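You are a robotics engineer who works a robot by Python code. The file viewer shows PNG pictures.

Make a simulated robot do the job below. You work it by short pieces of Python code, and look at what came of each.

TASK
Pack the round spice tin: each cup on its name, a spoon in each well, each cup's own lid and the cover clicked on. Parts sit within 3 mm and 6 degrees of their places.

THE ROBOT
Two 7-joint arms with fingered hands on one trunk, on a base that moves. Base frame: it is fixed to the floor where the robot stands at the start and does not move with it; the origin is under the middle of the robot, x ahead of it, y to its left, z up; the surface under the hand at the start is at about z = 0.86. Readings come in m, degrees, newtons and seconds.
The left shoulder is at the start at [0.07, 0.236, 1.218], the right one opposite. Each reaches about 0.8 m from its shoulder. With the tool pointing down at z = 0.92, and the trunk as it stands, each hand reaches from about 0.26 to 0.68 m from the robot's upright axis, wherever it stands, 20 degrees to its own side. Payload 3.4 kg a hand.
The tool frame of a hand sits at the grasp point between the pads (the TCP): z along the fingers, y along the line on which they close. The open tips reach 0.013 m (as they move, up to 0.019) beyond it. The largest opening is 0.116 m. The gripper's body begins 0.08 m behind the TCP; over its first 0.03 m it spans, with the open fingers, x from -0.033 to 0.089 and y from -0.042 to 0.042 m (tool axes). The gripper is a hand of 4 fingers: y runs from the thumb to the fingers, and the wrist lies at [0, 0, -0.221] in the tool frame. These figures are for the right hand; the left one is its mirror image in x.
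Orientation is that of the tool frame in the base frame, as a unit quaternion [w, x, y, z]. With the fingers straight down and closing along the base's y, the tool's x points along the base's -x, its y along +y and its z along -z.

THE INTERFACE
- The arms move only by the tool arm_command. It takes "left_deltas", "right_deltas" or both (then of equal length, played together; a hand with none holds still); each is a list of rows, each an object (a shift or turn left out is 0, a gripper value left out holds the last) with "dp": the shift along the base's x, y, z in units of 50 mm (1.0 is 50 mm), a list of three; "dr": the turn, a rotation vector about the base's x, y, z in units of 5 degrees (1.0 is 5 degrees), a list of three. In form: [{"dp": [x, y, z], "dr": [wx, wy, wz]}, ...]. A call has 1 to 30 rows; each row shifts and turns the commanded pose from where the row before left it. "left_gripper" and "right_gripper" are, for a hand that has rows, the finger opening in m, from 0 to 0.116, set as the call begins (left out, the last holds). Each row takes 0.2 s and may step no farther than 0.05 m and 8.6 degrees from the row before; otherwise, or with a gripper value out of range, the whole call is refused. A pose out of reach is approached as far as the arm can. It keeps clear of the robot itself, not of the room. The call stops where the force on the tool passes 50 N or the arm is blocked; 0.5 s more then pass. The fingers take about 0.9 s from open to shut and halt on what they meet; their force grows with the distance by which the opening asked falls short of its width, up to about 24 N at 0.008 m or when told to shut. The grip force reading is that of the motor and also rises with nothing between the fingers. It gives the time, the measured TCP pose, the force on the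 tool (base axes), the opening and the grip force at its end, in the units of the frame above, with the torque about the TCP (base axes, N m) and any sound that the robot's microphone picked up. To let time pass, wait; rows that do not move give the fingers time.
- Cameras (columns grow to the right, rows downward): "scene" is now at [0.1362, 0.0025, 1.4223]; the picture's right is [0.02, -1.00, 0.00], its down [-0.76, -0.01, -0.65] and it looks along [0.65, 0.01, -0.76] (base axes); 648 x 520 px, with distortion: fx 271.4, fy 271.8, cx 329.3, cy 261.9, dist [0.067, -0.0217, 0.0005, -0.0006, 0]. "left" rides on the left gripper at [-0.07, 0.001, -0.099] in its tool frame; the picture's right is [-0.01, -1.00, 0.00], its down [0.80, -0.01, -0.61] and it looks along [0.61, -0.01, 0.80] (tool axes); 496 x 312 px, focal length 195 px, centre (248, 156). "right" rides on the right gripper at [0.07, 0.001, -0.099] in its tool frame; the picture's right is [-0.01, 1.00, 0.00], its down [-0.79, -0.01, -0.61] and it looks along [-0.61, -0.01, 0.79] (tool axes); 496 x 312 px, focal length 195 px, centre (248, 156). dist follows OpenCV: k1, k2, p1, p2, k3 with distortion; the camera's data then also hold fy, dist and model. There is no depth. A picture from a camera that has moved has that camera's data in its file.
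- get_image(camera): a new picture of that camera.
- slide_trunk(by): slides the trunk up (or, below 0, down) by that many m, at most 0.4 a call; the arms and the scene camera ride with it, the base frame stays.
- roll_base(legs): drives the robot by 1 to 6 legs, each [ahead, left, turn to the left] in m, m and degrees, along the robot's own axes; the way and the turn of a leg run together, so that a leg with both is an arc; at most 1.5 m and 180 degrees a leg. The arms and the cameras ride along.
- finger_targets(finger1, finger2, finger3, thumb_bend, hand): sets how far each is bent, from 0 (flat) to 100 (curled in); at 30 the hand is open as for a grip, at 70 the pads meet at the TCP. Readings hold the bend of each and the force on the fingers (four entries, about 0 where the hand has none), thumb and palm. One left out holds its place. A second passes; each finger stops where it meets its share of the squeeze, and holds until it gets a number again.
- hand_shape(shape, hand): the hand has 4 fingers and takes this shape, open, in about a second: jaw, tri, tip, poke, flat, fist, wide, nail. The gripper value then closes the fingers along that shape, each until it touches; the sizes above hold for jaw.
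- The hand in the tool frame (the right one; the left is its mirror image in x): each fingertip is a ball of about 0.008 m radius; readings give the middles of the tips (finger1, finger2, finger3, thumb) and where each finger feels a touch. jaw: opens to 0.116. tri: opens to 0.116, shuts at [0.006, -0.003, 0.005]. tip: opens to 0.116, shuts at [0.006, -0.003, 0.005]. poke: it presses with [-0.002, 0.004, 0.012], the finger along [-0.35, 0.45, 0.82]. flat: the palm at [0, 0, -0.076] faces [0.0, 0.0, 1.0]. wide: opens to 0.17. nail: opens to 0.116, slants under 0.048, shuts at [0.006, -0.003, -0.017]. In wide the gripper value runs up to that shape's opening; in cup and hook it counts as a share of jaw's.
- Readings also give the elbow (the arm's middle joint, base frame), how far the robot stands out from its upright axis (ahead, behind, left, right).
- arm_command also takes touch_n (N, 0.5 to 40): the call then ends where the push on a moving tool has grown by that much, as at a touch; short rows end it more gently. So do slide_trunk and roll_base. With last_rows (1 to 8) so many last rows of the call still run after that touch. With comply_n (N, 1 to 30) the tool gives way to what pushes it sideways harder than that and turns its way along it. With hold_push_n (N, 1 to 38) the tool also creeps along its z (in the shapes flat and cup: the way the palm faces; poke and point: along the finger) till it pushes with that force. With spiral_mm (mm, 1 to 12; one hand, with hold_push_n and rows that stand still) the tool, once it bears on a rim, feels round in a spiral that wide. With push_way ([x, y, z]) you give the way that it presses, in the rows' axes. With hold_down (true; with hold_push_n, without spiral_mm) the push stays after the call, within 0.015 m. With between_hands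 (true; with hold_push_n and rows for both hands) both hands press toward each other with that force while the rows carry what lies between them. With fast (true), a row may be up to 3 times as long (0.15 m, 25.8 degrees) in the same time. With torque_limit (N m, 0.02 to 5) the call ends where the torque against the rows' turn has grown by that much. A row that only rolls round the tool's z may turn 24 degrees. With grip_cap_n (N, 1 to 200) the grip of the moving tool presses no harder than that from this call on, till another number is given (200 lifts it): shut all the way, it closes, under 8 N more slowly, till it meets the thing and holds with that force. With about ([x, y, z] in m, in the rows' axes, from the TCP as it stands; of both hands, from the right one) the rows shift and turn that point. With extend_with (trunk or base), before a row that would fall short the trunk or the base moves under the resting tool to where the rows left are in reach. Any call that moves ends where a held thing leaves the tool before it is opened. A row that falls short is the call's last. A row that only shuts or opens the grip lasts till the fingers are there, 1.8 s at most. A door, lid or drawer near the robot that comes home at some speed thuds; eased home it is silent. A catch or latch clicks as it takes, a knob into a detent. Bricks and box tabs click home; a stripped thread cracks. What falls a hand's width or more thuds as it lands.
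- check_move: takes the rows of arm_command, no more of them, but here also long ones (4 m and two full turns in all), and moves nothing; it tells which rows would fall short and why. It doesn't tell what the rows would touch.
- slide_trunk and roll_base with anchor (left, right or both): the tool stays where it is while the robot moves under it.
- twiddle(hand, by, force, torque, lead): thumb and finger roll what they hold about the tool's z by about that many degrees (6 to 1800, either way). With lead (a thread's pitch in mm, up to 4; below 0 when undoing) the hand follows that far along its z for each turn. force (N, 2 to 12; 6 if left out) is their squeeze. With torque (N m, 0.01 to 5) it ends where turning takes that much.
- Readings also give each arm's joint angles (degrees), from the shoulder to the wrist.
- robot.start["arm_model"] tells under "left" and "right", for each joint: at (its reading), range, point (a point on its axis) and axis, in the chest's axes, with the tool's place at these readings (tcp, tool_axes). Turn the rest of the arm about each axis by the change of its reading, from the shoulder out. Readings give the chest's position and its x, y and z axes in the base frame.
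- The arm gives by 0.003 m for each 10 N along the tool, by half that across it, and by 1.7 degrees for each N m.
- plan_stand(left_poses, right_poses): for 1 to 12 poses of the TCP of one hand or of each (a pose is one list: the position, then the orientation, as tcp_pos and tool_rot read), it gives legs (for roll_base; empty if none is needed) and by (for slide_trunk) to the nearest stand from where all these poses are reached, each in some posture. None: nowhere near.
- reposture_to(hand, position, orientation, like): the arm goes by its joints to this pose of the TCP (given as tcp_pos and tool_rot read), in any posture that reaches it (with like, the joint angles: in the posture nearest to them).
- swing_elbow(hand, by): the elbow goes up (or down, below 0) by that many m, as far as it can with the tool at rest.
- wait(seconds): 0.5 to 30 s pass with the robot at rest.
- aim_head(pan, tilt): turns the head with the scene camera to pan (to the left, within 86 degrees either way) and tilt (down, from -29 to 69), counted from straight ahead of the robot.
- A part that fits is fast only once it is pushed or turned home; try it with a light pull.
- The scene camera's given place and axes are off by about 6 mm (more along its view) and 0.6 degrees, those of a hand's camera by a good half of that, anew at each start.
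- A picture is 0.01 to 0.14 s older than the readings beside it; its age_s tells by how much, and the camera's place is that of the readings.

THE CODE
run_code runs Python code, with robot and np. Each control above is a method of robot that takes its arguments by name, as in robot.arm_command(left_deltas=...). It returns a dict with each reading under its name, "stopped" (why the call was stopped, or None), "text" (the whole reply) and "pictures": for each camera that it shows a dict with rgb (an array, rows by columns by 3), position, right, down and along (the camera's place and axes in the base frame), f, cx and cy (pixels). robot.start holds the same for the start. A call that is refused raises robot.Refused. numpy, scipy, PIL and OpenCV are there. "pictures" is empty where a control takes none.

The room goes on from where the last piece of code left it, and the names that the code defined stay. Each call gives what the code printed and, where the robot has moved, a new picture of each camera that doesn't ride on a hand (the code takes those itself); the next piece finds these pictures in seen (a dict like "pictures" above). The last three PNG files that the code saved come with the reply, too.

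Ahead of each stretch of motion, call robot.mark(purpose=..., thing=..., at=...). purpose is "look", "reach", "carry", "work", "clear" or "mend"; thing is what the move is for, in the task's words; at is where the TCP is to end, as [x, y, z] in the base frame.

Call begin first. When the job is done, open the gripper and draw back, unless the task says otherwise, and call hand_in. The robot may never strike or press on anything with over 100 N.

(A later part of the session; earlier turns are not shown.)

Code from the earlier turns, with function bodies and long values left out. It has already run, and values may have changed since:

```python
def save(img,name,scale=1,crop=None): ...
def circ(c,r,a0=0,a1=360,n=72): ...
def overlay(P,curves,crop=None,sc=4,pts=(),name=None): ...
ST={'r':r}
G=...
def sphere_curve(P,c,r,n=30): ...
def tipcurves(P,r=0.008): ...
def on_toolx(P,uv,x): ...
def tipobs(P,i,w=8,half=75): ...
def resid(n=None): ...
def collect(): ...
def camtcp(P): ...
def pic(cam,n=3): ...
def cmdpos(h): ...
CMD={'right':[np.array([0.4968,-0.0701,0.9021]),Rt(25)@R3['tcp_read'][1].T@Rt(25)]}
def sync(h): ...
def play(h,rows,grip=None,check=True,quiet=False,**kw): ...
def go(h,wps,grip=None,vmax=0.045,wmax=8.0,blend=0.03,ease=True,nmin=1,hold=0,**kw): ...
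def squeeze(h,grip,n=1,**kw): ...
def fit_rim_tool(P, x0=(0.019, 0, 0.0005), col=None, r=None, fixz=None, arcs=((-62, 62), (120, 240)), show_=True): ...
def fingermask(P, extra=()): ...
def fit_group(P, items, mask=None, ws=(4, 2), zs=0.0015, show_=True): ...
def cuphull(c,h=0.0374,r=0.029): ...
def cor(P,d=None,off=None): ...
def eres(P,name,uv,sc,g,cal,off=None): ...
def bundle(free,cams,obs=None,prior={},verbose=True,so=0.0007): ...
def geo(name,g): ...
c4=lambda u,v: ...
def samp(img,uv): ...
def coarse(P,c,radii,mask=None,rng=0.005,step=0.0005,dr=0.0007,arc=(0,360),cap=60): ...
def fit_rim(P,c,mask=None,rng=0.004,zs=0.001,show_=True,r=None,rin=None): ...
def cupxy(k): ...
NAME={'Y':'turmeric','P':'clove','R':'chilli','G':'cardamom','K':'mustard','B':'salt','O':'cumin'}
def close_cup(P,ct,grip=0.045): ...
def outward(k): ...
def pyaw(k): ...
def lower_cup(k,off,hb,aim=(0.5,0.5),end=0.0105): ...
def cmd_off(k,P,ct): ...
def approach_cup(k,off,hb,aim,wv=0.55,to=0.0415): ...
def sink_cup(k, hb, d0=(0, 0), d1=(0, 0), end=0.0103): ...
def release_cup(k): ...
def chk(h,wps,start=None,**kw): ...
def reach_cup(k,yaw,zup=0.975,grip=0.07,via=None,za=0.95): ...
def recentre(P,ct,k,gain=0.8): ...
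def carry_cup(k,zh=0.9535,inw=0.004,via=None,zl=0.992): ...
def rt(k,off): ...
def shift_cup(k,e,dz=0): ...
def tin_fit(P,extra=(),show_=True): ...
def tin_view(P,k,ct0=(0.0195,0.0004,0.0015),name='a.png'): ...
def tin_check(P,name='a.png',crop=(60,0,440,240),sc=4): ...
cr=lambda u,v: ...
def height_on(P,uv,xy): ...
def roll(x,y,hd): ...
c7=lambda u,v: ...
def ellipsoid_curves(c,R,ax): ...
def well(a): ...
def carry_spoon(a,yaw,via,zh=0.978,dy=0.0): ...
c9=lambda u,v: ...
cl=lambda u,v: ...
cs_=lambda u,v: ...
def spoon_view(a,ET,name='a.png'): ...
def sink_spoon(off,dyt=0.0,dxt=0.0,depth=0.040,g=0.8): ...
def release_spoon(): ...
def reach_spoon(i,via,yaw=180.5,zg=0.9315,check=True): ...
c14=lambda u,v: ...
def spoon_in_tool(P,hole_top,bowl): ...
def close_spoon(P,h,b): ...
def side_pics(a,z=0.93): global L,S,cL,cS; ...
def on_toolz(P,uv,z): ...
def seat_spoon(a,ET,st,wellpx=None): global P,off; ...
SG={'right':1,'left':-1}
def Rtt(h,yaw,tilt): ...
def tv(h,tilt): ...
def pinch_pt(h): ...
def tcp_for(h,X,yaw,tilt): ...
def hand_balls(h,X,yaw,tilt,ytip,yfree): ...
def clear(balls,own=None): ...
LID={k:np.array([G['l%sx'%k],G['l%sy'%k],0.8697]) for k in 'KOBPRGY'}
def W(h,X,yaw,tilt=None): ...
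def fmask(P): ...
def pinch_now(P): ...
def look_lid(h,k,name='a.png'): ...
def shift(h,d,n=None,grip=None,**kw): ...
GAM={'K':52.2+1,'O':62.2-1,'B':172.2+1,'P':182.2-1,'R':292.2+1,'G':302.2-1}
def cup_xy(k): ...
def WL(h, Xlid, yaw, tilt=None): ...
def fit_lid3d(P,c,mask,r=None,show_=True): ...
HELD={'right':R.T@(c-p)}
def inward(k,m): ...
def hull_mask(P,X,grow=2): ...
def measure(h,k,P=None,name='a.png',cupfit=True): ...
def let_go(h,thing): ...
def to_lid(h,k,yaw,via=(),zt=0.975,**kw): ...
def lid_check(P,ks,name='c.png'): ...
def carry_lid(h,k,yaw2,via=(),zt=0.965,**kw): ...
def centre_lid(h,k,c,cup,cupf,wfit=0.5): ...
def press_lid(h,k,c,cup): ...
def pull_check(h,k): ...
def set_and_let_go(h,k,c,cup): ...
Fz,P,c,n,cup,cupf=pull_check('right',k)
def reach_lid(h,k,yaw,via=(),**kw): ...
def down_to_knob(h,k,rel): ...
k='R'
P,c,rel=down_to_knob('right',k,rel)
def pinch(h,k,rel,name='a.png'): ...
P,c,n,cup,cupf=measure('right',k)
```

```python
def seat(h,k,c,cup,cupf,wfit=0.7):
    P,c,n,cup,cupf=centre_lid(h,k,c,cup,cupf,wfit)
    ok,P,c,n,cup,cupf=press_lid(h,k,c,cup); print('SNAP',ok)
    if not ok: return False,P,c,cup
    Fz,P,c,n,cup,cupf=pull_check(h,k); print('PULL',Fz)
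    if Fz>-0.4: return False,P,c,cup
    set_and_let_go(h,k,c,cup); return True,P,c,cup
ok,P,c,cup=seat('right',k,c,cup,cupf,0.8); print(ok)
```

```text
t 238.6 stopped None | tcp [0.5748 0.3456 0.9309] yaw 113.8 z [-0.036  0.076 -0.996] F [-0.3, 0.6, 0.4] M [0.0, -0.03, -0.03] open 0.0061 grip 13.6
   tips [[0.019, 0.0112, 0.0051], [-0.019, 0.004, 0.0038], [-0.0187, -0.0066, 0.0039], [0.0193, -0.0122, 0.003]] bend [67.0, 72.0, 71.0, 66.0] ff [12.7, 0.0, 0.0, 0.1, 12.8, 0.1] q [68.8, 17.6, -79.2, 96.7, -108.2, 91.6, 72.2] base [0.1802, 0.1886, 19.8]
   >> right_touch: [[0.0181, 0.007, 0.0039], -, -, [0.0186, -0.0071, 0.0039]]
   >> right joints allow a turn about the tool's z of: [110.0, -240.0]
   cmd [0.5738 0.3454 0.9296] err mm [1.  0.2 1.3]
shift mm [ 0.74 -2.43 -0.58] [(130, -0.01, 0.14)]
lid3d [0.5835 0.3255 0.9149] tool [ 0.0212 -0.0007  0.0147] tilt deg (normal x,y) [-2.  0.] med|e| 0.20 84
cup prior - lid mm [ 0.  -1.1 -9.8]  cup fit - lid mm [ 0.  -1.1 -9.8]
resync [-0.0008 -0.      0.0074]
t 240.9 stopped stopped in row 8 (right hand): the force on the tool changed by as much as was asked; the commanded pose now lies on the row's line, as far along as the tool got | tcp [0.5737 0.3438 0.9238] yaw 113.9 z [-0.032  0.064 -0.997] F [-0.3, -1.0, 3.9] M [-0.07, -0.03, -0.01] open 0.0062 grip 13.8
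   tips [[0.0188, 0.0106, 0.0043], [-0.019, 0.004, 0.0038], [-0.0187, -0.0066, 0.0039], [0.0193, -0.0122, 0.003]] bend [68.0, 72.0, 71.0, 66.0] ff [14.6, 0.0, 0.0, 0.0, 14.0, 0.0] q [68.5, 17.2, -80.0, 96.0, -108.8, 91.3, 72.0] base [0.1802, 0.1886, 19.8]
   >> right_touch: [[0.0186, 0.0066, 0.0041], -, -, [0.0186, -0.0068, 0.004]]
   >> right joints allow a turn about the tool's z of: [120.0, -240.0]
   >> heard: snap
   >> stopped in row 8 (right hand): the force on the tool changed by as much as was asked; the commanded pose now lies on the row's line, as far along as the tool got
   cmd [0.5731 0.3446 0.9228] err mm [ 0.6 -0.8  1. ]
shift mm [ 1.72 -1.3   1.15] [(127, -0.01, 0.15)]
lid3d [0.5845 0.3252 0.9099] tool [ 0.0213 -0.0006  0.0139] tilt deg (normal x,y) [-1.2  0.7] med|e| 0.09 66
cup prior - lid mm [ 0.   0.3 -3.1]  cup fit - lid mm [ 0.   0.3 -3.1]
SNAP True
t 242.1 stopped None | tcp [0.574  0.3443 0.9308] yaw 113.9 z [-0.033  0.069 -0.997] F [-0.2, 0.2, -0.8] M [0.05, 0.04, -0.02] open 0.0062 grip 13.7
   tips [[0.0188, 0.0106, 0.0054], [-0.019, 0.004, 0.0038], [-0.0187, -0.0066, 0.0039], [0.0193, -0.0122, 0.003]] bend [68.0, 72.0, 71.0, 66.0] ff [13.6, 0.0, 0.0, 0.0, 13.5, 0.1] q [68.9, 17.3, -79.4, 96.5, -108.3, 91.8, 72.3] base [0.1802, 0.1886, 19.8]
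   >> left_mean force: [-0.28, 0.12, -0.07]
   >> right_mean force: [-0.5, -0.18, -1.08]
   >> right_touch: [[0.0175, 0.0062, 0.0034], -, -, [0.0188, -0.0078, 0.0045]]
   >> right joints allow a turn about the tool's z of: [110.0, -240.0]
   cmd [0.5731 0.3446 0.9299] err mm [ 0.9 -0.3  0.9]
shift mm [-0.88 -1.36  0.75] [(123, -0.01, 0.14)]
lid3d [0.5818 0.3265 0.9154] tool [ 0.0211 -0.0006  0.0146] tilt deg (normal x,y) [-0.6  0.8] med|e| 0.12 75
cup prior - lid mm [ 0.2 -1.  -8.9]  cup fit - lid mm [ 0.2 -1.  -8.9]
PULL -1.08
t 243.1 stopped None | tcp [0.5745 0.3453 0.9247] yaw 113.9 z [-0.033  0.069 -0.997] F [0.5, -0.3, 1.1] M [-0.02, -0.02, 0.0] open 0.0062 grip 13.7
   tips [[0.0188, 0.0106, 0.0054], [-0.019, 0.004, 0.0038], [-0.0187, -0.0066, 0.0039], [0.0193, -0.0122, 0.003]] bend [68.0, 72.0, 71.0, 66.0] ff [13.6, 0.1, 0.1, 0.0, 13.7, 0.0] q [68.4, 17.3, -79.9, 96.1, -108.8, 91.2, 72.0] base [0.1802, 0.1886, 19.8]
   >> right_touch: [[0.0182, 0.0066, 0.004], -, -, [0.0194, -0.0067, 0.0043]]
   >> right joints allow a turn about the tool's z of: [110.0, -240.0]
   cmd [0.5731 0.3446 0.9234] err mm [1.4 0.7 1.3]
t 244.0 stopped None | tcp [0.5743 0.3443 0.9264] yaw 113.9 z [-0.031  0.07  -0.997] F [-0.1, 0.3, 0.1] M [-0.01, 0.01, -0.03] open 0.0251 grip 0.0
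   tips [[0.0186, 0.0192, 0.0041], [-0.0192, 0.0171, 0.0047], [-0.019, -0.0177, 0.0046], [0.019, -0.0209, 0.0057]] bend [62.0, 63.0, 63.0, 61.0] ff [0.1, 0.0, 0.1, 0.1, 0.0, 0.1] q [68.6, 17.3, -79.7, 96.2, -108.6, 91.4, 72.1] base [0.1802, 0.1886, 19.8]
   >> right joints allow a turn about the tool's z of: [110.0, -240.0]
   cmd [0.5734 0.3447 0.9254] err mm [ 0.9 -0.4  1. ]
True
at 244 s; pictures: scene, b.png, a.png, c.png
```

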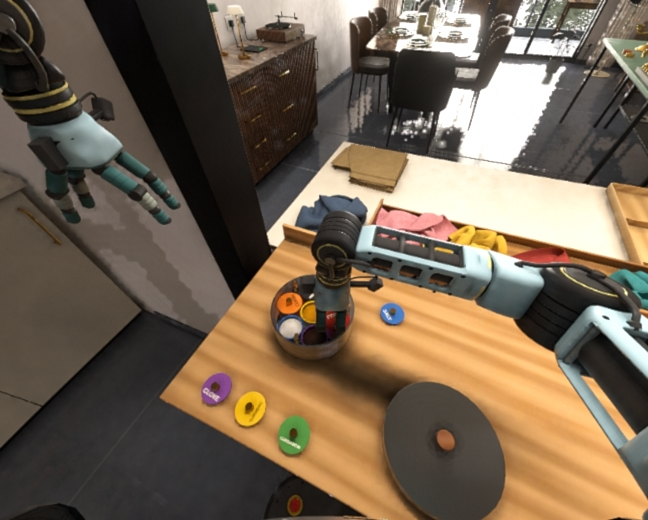

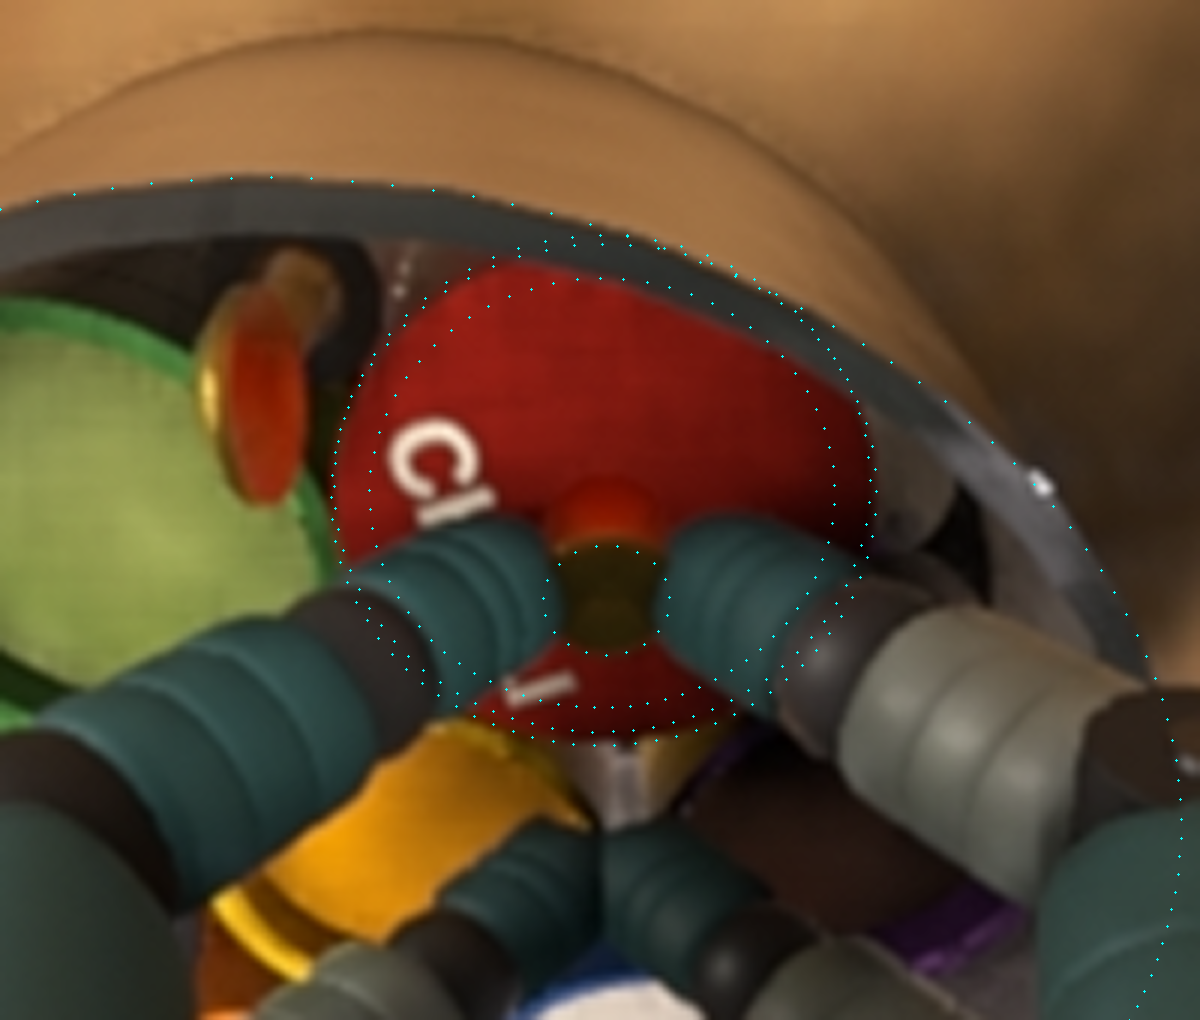

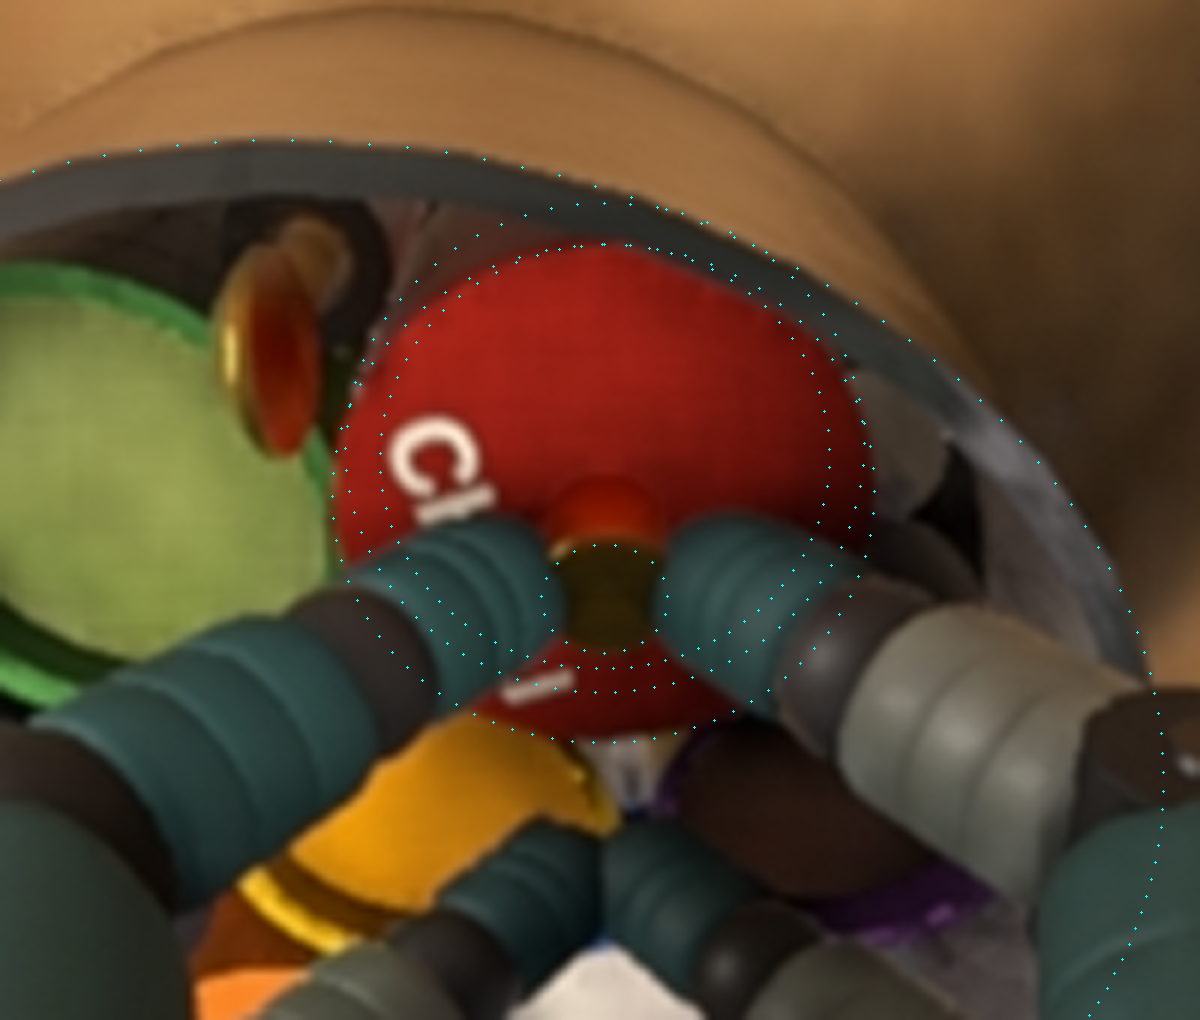

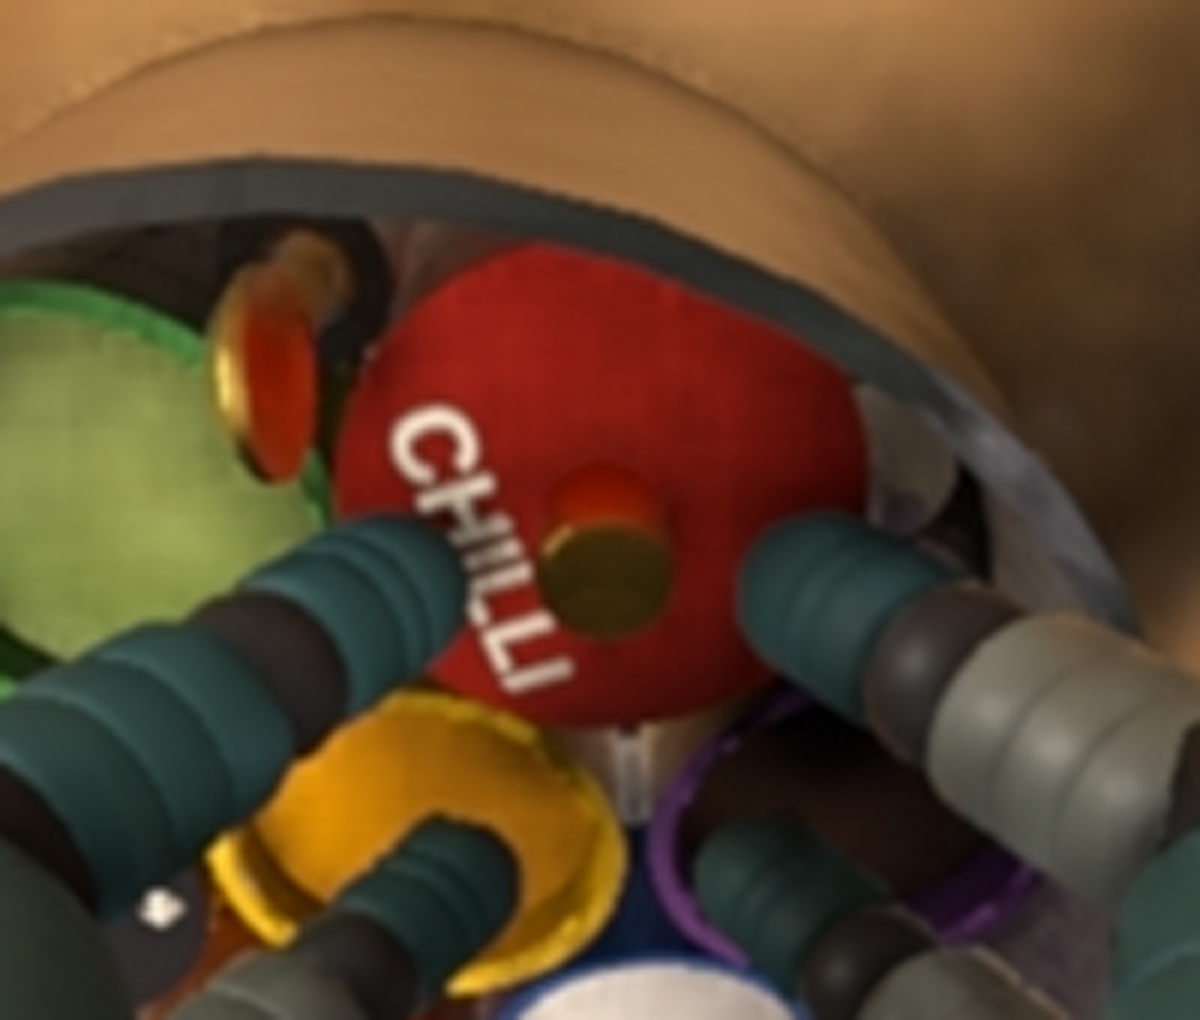

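```python
h='right'; p,R=CMD[h]; here=p+R@pinch_pt(h); y0=ST['yawright']
for kk,yaw in (('G',117),('Y',150),('Y',180),('P',180),('P',260),('P',300)):
    X=LID[kk]; print(kk,yaw,chk(h,[W(h,np.r_[here[:2],0.978],y0),W(h,np.r_[X[:2],0.955],yaw),W(h,np.r_[X[:2],0.88],yaw)]))
k='G'
P,c,rel=reach_lid('right',k,117,via=[([0.47,0.33,0.975],115)])
P,c,rel=down_to_knob('right',k,rel)
```

```text
G 117 (9, 'every row is in reach')
Y 150 (9, 'every row is in reach')
Y 180 (12, 'every row is in reach')
P 180 (12, 'right hand would fall short: row 10, 11, 12 (row 10: joint 2 at its end (1 is at the shoulder); short by 0.033 m and 7.0 degrees; no clear posture reaches the last pose from here; it does with the base 0.071 m ahead and 0.071 to the left; it does with the tool turned by [15.0, 0.0, -1.0] degrees about the base axes; with extend_with the robot looks for a place from which the rows are in reach)')
P 260 (22, "right hand would fall short: row 19, 20, 21 (row 19: the arm would meet the robot's body; short by 0.01 m and 6.0 degrees; no clear posture reaches the last pose from here; it does with the base 0.071 m ahead and 0.071 to the left; it does with the tool turned by [12.0, 9.0, -1.0] degrees about the base axes; with extend_with the robot looks for a place from which the rows are in reach)")
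P 300 (27, "right hand would fall short: row 23, 24, 25, 26 (row 23: the arm would meet the robot's body; short by 0.006 m and 6.0 degrees; no clear posture reaches the last pose from here; it does with the base 0.071 m ahead and 0.071 to the left; it does with the tool turned by [13.0, 8.0, 0.0] degrees about the base axes; with extend_with the robot looks for a place from which the rows are in reach)")
t 246.4 stopped None | tcp [0.3611 0.3482 0.9035] yaw 117.4 z [-0.033  0.069 -0.997] F [0.1, -0.5, -0.8] M [0.02, -0.02, 0.03] open 0.0243 grip 0.0
   tips [[0.0192, 0.0201, 0.0047], [-0.0193, 0.0202, 0.0048], [-0.0196, -0.02, 0.0047], [0.0189, -0.02, 0.0058]] bend [61.0, 62.0, 62.0, 61.0] ff [0.1, 0.0, 0.0, 0.0, 0.0, 0.1] q [63.9, 2.2, -93.7, 115.6, -117.1, 92.9, 104.8] base [0.1802, 0.1886, 19.8]
   >> right joints allow a turn about the tool's z of: [80.0, -280.0]
   cmd [0.361  0.3465 0.9033] err mm [0.1 1.7 0.2]
rim world [0.3699 0.3298 0.8692] tool [0.0218 0.0013 0.0333] med|e| 0.14 85
lid top rel. pinch point mm [ -0.8  -1.1 -29.8]
t 247.3 stopped None | tcp [0.3609 0.348  0.8841] yaw 117.6 z [-0.032  0.071 -0.997] F [-0.2, -0.4, 2.0] M [-0.05, -0.01, -0.03] open 0.0243 grip 0.0
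   tips [[0.0192, 0.0201, 0.0047], [-0.0193, 0.0202, 0.0048], [-0.0196, -0.02, 0.0047], [0.0189, -0.02, 0.0058]] bend [62.0, 62.0, 62.0, 61.0] ff [1.6, 0.0, 0.0, 0.0, 0.0, 0.0] q [62.6, 2.7, -96.0, 114.5, -119.3, 90.8, 104.2] base [0.1802, 0.1886, 19.8]
   >> right_touch: [[0.0226, 0.0223, 0.014], -, -, -]
   >> right joints allow a turn about the tool's z of: [90.0, -280.0]
   cmd [0.3604 0.3458 0.8858] err mm [ 0.5  2.2 -1.7]
rim world [0.3687 0.3296 0.8696] tool [0.0197 0.0004 0.0147] med|e| 0.11 83
lid top rel. pinch point mm [ -0.4  -0.1 -11. ]
at 247 s; pictures: scene, a.png, b.png
```

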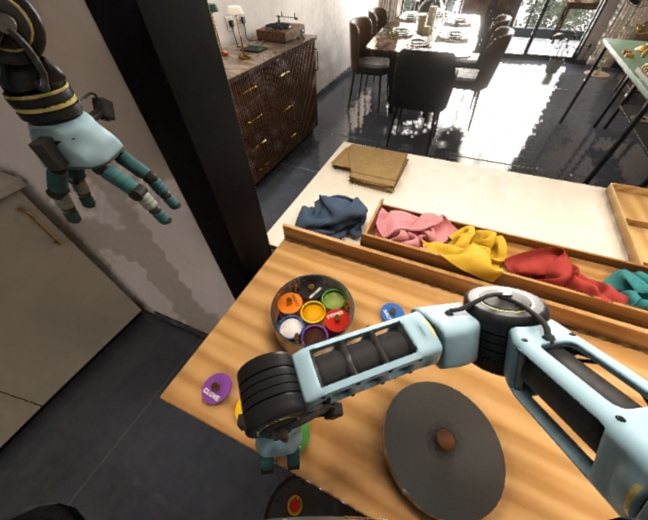

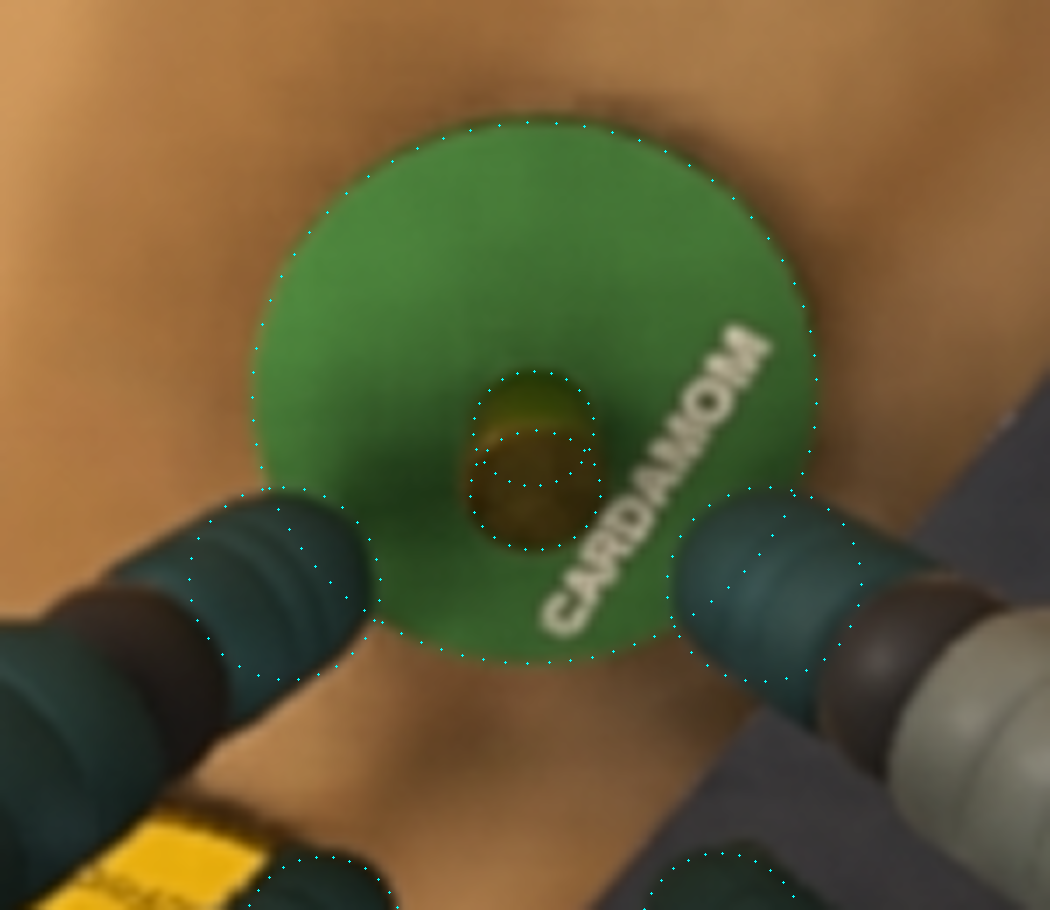

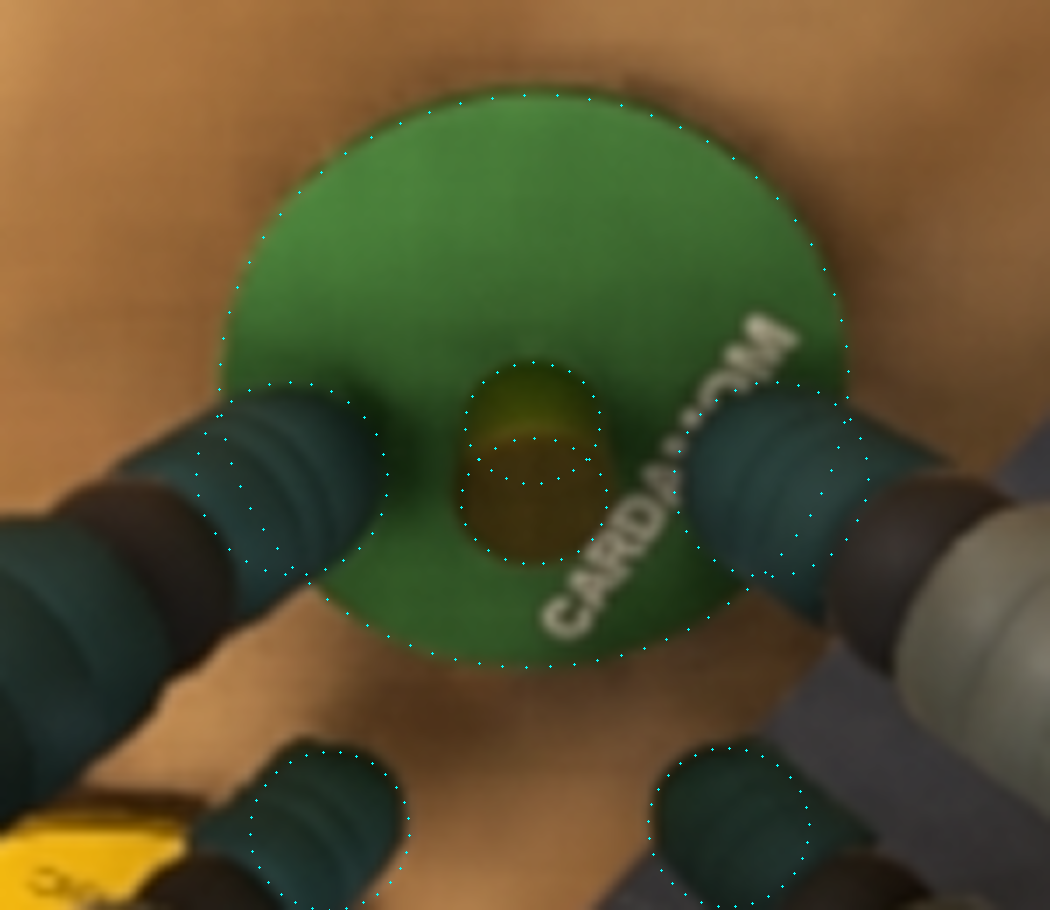

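```python
P,c,n=pinch('right',k,rel,'b.png')
r=carry_lid('right',k,GAM[k]-180,via=[([0.45,0.335,0.965],118)],vmax=0.04)
P,c,n,cup,cupf=measure('right',k)
```

```text
t 249.4 stopped None | tcp [0.361  0.3462 0.8867] yaw 117.4 z [-0.032  0.071 -0.997] F [-0.5, -0.8, -0.6] M [0.0, -0.01, 0.0] open 0.0074 grip 13.8
   tips [[0.0189, 0.0116, 0.0046], [-0.019, 0.0059, 0.0027], [-0.0185, -0.0054, 0.0032], [0.0189, -0.0121, 0.0037]] bend [67.0, 71.0, 71.0, 66.0] ff [10.8, 0.0, 0.1, 0.0, 10.6, 0.0] q [62.7, 2.7, -95.8, 114.7, -119.2, 90.9, 104.3] base [0.1802, 0.1886, 19.8]
   >> left_mean force: [0.05, 0.04, 0.05]
   >> right_mean force: [0.27, -0.05, 0.28]
   >> right_touch: [[0.0175, 0.0072, 0.0032], -, -, [0.018, -0.0075, 0.004]]
   >> right joints allow a turn about the tool's z of: [90.0, -280.0]
   cmd [0.3602 0.3463 0.8868] err mm [ 0.8 -0.1 -0.1]
lid3d [0.37   0.3313 0.8701] tool [ 0.0194 -0.0003  0.0158] tilt deg (normal x,y) [-0.4 -0.7] med|e| 0.18 109
t 252.2 stopped None | tcp [0.6182 0.3744 0.9375] yaw 121.6 z [-0.043  0.067 -0.997] F [0.3, 1.1, -0.7] M [0.01, -0.02, 0.01] open 0.0069 grip 14.1
   tips [[0.0189, 0.0116, 0.0046], [-0.0192, 0.0054, 0.0025], [-0.0185, -0.0054, 0.0032], [0.0189, -0.0121, 0.0037]] bend [67.0, 72.0, 72.0, 66.0] ff [12.9, 0.0, 0.0, 0.0, 12.7, 0.0] q [73.1, 10.7, -79.9, 80.2, -105.1, 90.0, 55.7] base [0.1802, 0.1886, 19.8]
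   >> right_touch: [[0.0175, 0.0072, 0.0032], -, -, [0.0178, -0.0068, 0.0047]]
   >> right joints allow a turn about the tool's z of: [120.0, -220.0]
   cmd [0.6176 0.3726 0.9374] err mm [0.6 1.8 0.1]
shift mm [ 1.8  -0.5   0.52] [(126, 0.09, 0.25)]
lid3d [0.6289 0.3595 0.9224] tool [ 0.0194 -0.0002  0.0139] tilt deg (normal x,y) [-3.2 -0.6] med|e| 0.13 108
cup fit vs prior mm [ 0.5 -1.1] n 35 med|e| 0.18
cup prior - lid mm [  4.2  -5.3 -16.2]  cup fit - lid mm [  4.6  -6.4 -16.2]
at 252 s; pictures: scene, b.png, a.png
```

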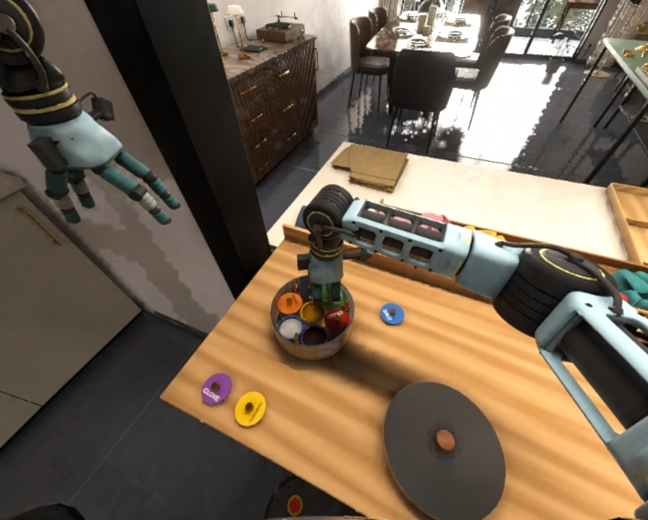

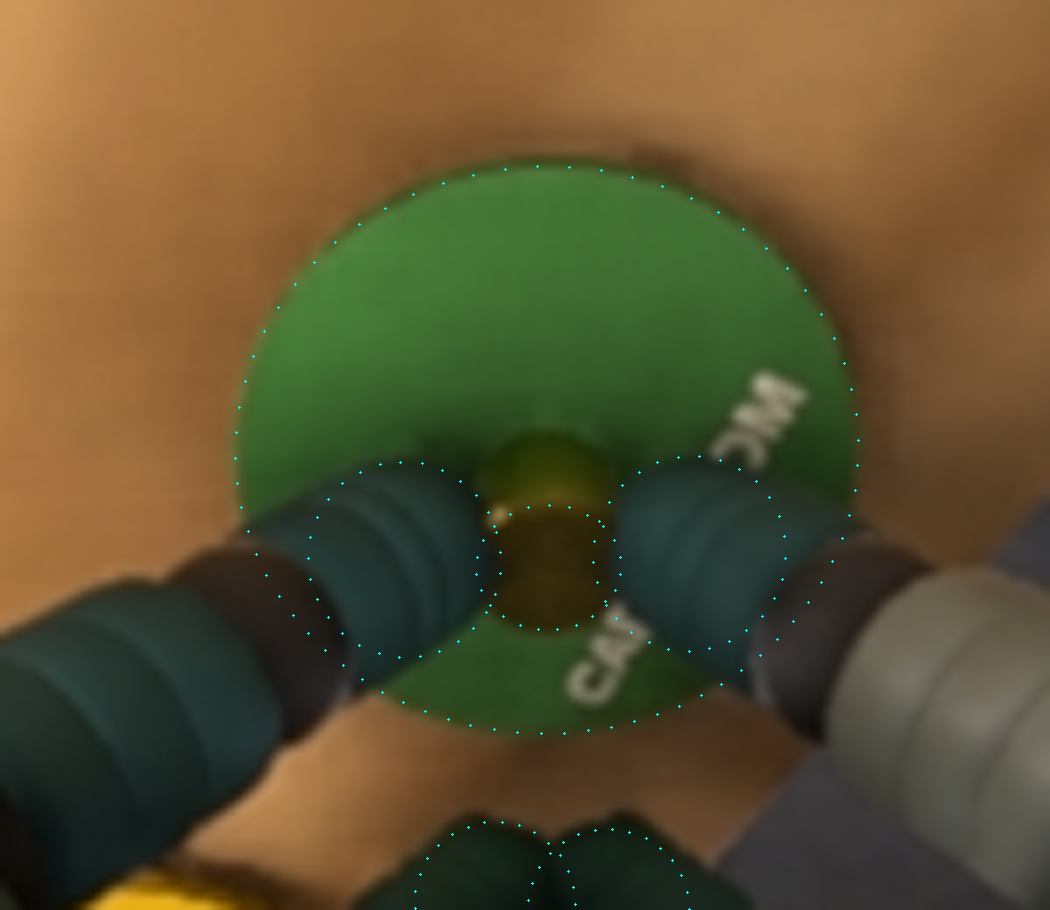

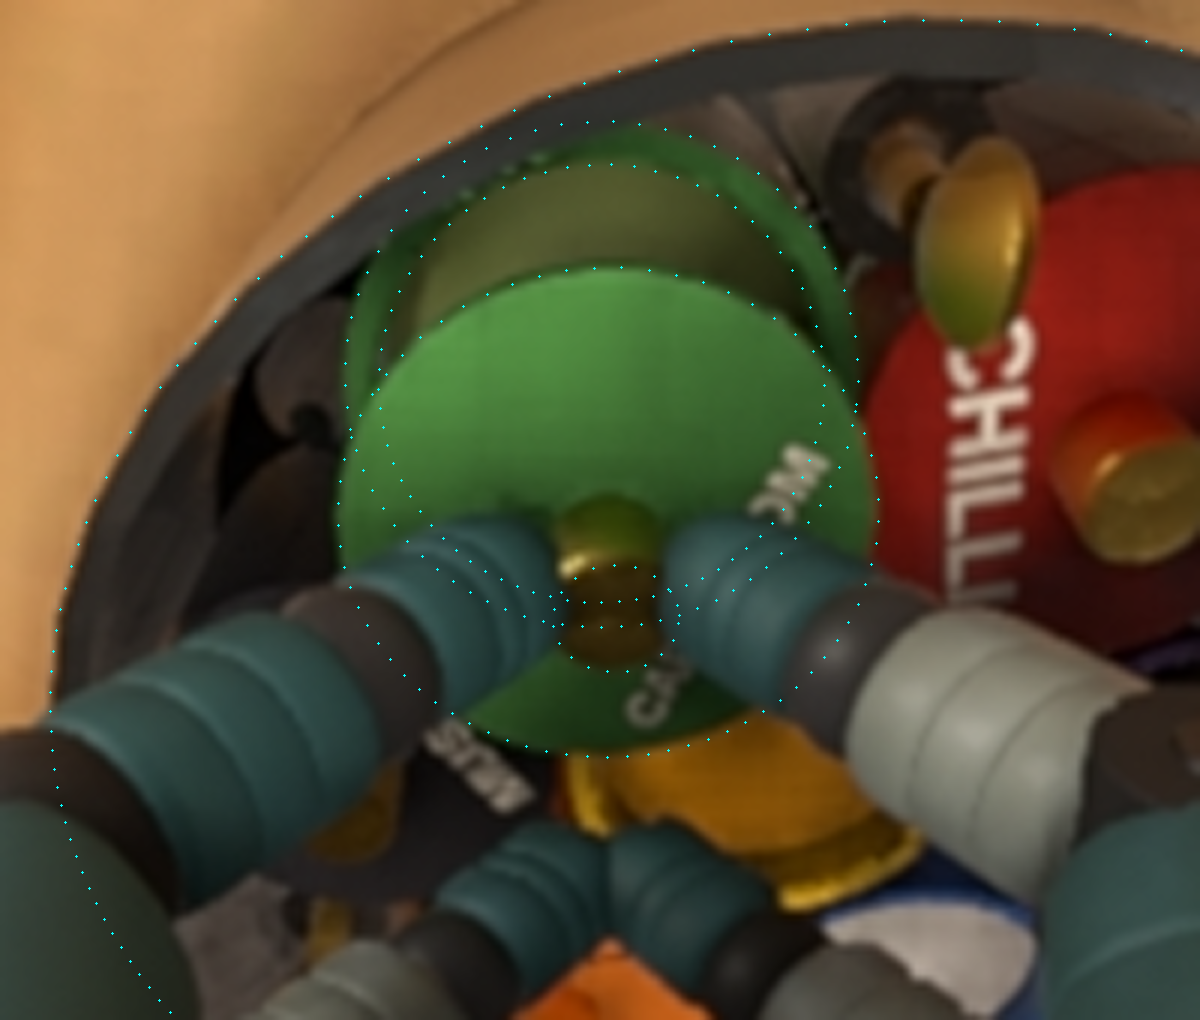

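```python
ok,P,c,cup=seat('right',k,c,cup,cupf,1.0); print(ok)
```

```text
t 253.1 stopped None | tcp [0.6231 0.3677 0.9295] yaw 121.6 z [-0.039  0.065 -0.997] F [0.9, 0.2, -0.2] M [0.0, -0.03, 0.03] open 0.0075 grip 14.5
   tips [[0.0189, 0.0117, 0.0041], [-0.0192, 0.0054, 0.0025], [-0.0185, -0.0054, 0.0032], [0.0189, -0.0121, 0.0037]] bend [67.0, 72.0, 72.0, 66.0] ff [13.6, 0.0, 0.1, 0.0, 13.4, 0.0] q [72.5, 12.0, -80.2, 80.7, -105.5, 89.2, 54.9] base [0.1802, 0.1886, 19.8]
   >> right_touch: [[0.0184, 0.0068, 0.0033], -, -, [0.0182, -0.0066, 0.0035]]
   >> right joints allow a turn about the tool's z of: [120.0, -220.0]
   cmd [0.6217 0.3668 0.9301] err mm [ 1.4  0.9 -0.6]
shift mm [0.94 0.03 0.05] [(123, 0.04, 0.19)]
lid3d [0.6331 0.3538 0.9145] tool [ 0.0193 -0.0003  0.0139] tilt deg (normal x,y) [-2.9 -0.6] med|e| 0.15 76
cup prior - lid mm [-0.4 -0.2 -8.8]  cup fit - lid mm [-0.4 -0.2 -8.8]
resync [ 0.0004  0.0002 -0.0003]
t 255.1 stopped None | tcp [0.6225 0.3673 0.9236] yaw 121.7 z [-0.034  0.062 -0.997] F [1.6, -1.2, 14.8] M [-0.22, -0.19, 0.02] open 0.0075 grip 14.4
   tips [[0.0186, 0.0114, 0.0038], [-0.0192, 0.0054, 0.0025], [-0.0185, -0.0054, 0.0032], [0.0189, -0.0121, 0.0037]] bend [68.0, 72.0, 71.0, 66.0] ff [18.1, 0.0, 0.0, 0.1, 19.2, 0.0] q [71.9, 11.9, -80.8, 80.3, -106.2, 88.5, 54.8] base [0.1802, 0.1886, 19.8]
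   >> right_touch: [[0.0188, 0.0071, 0.0053], -, -, [0.0188, -0.0089, 0.006]]
   >> right joints allow a turn about the tool's z of: [120.0, -220.0]
   >> heard: snap
   cmd [0.6219 0.3669 0.9165] err mm [0.6 0.4 7.1]
shift mm [0.91 0.95 0.15] [(123, 0.05, 0.27)]
lid3d [0.6325 0.3542 0.9092] tool [ 0.0186 -0.0008  0.0129] tilt deg (normal x,y) [0.7 0.4] med|e| 0.18 67
cup prior - lid mm [ 0.2  0.3 -3.4]  cup fit - lid mm [ 0.2  0.3 -3.4]
SNAP True
t 256.3 stopped None | tcp [0.622  0.3679 0.9269] yaw 121.5 z [-0.039  0.065 -0.997] F [0.5, 0.4, -0.1] M [0.03, 0.01, -0.01] open 0.0057 grip 6.7
   tips [[0.0193, 0.0118, 0.0046], [-0.0188, 0.006, 0.0035], [-0.0193, -0.0065, 0.0044], [0.0188, -0.0127, 0.0046]] bend [67.0, 71.0, 71.0, 67.0] ff [6.1, 0.1, 0.0, 0.1, 6.3, 0.0] q [72.3, 12.2, -80.4, 81.0, -105.6, 89.0, 55.0] base [0.1802, 0.1886, 19.8]
   >> left_mean force: [-0.17, 0.13, -0.03]
   >> right_mean force: [0.06, -0.02, -1.01]
   >> right_touch: [[0.0182, 0.0055, 0.0049], -, -, [0.0183, -0.0066, 0.0046]]
   >> right joints allow a turn about the tool's z of: [120.0, -220.0]
   cmd [0.6219 0.3669 0.9279] err mm [ 0.1  1.  -1. ]
shift mm [ 1.72 -0.75  0.64] [(124, 0.03, 0.17)]
lid3d [0.6336 0.3527 0.9126] tool [ 0.0188 -0.0007  0.0144] tilt deg (normal x,y) [-1.6  0.2] med|e| 0.13 71
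cup prior - lid mm [-0.   0.2 -6.2]  cup fit - lid mm [-0.   0.2 -6.2]
PULL -1.01
t 256.9 stopped None | tcp [0.6225 0.367  0.925 ] yaw 121.5 z [-0.039  0.065 -0.997] F [-0.8, 0.1, -0.3] M [0.0, 0.01, 0.0] open 0.0057 grip 6.1
   tips [[0.0193, 0.0118, 0.0046], [-0.0188, 0.006, 0.0035], [-0.0193, -0.0065, 0.0044], [0.0188, -0.0127, 0.0046]] bend [67.0, 71.0, 71.0, 67.0] ff [6.4, 0.0, 0.1, 0.0, 6.2, 0.0] q [72.1, 12.2, -80.5, 80.8, -105.7, 88.7, 54.9] base [0.1802, 0.1886, 19.8]
   >> right_touch: [[0.0178, 0.0051, 0.0046], -, -, [0.0184, -0.0063, 0.0054]]
   >> right joints allow a turn about the tool's z of: [120.0, -220.0]
   cmd [0.6219 0.3669 0.9242] err mm [0.6 0.1 0.8]
t 257.8 stopped None | tcp [0.6219 0.3672 0.9267] yaw 121.5 z [-0.039  0.065 -0.997] F [-0.2, 0.5, 0.0] M [0.01, 0.02, -0.04] open 0.0255 grip 0.2
   tips [[0.0193, 0.0199, 0.0042], [-0.0194, 0.0184, 0.0037], [-0.0186, -0.0184, 0.0039], [0.0193, -0.0206, 0.0036]] bend [62.0, 63.0, 63.0, 61.0] ff [0.1, 0.0, 0.0, 0.0, 0.0, 0.0] q [72.2, 12.1, -80.4, 80.8, -105.6, 88.9, 55.0] base [0.1802, 0.1886, 19.8]
   >> right joints allow a turn about the tool's z of: [120.0, -220.0]
   cmd [0.622  0.3669 0.9262] err mm [-0.1  0.3  0.5]
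True
at 258 s; pictures: scene, b.png, a.png, c.png
```

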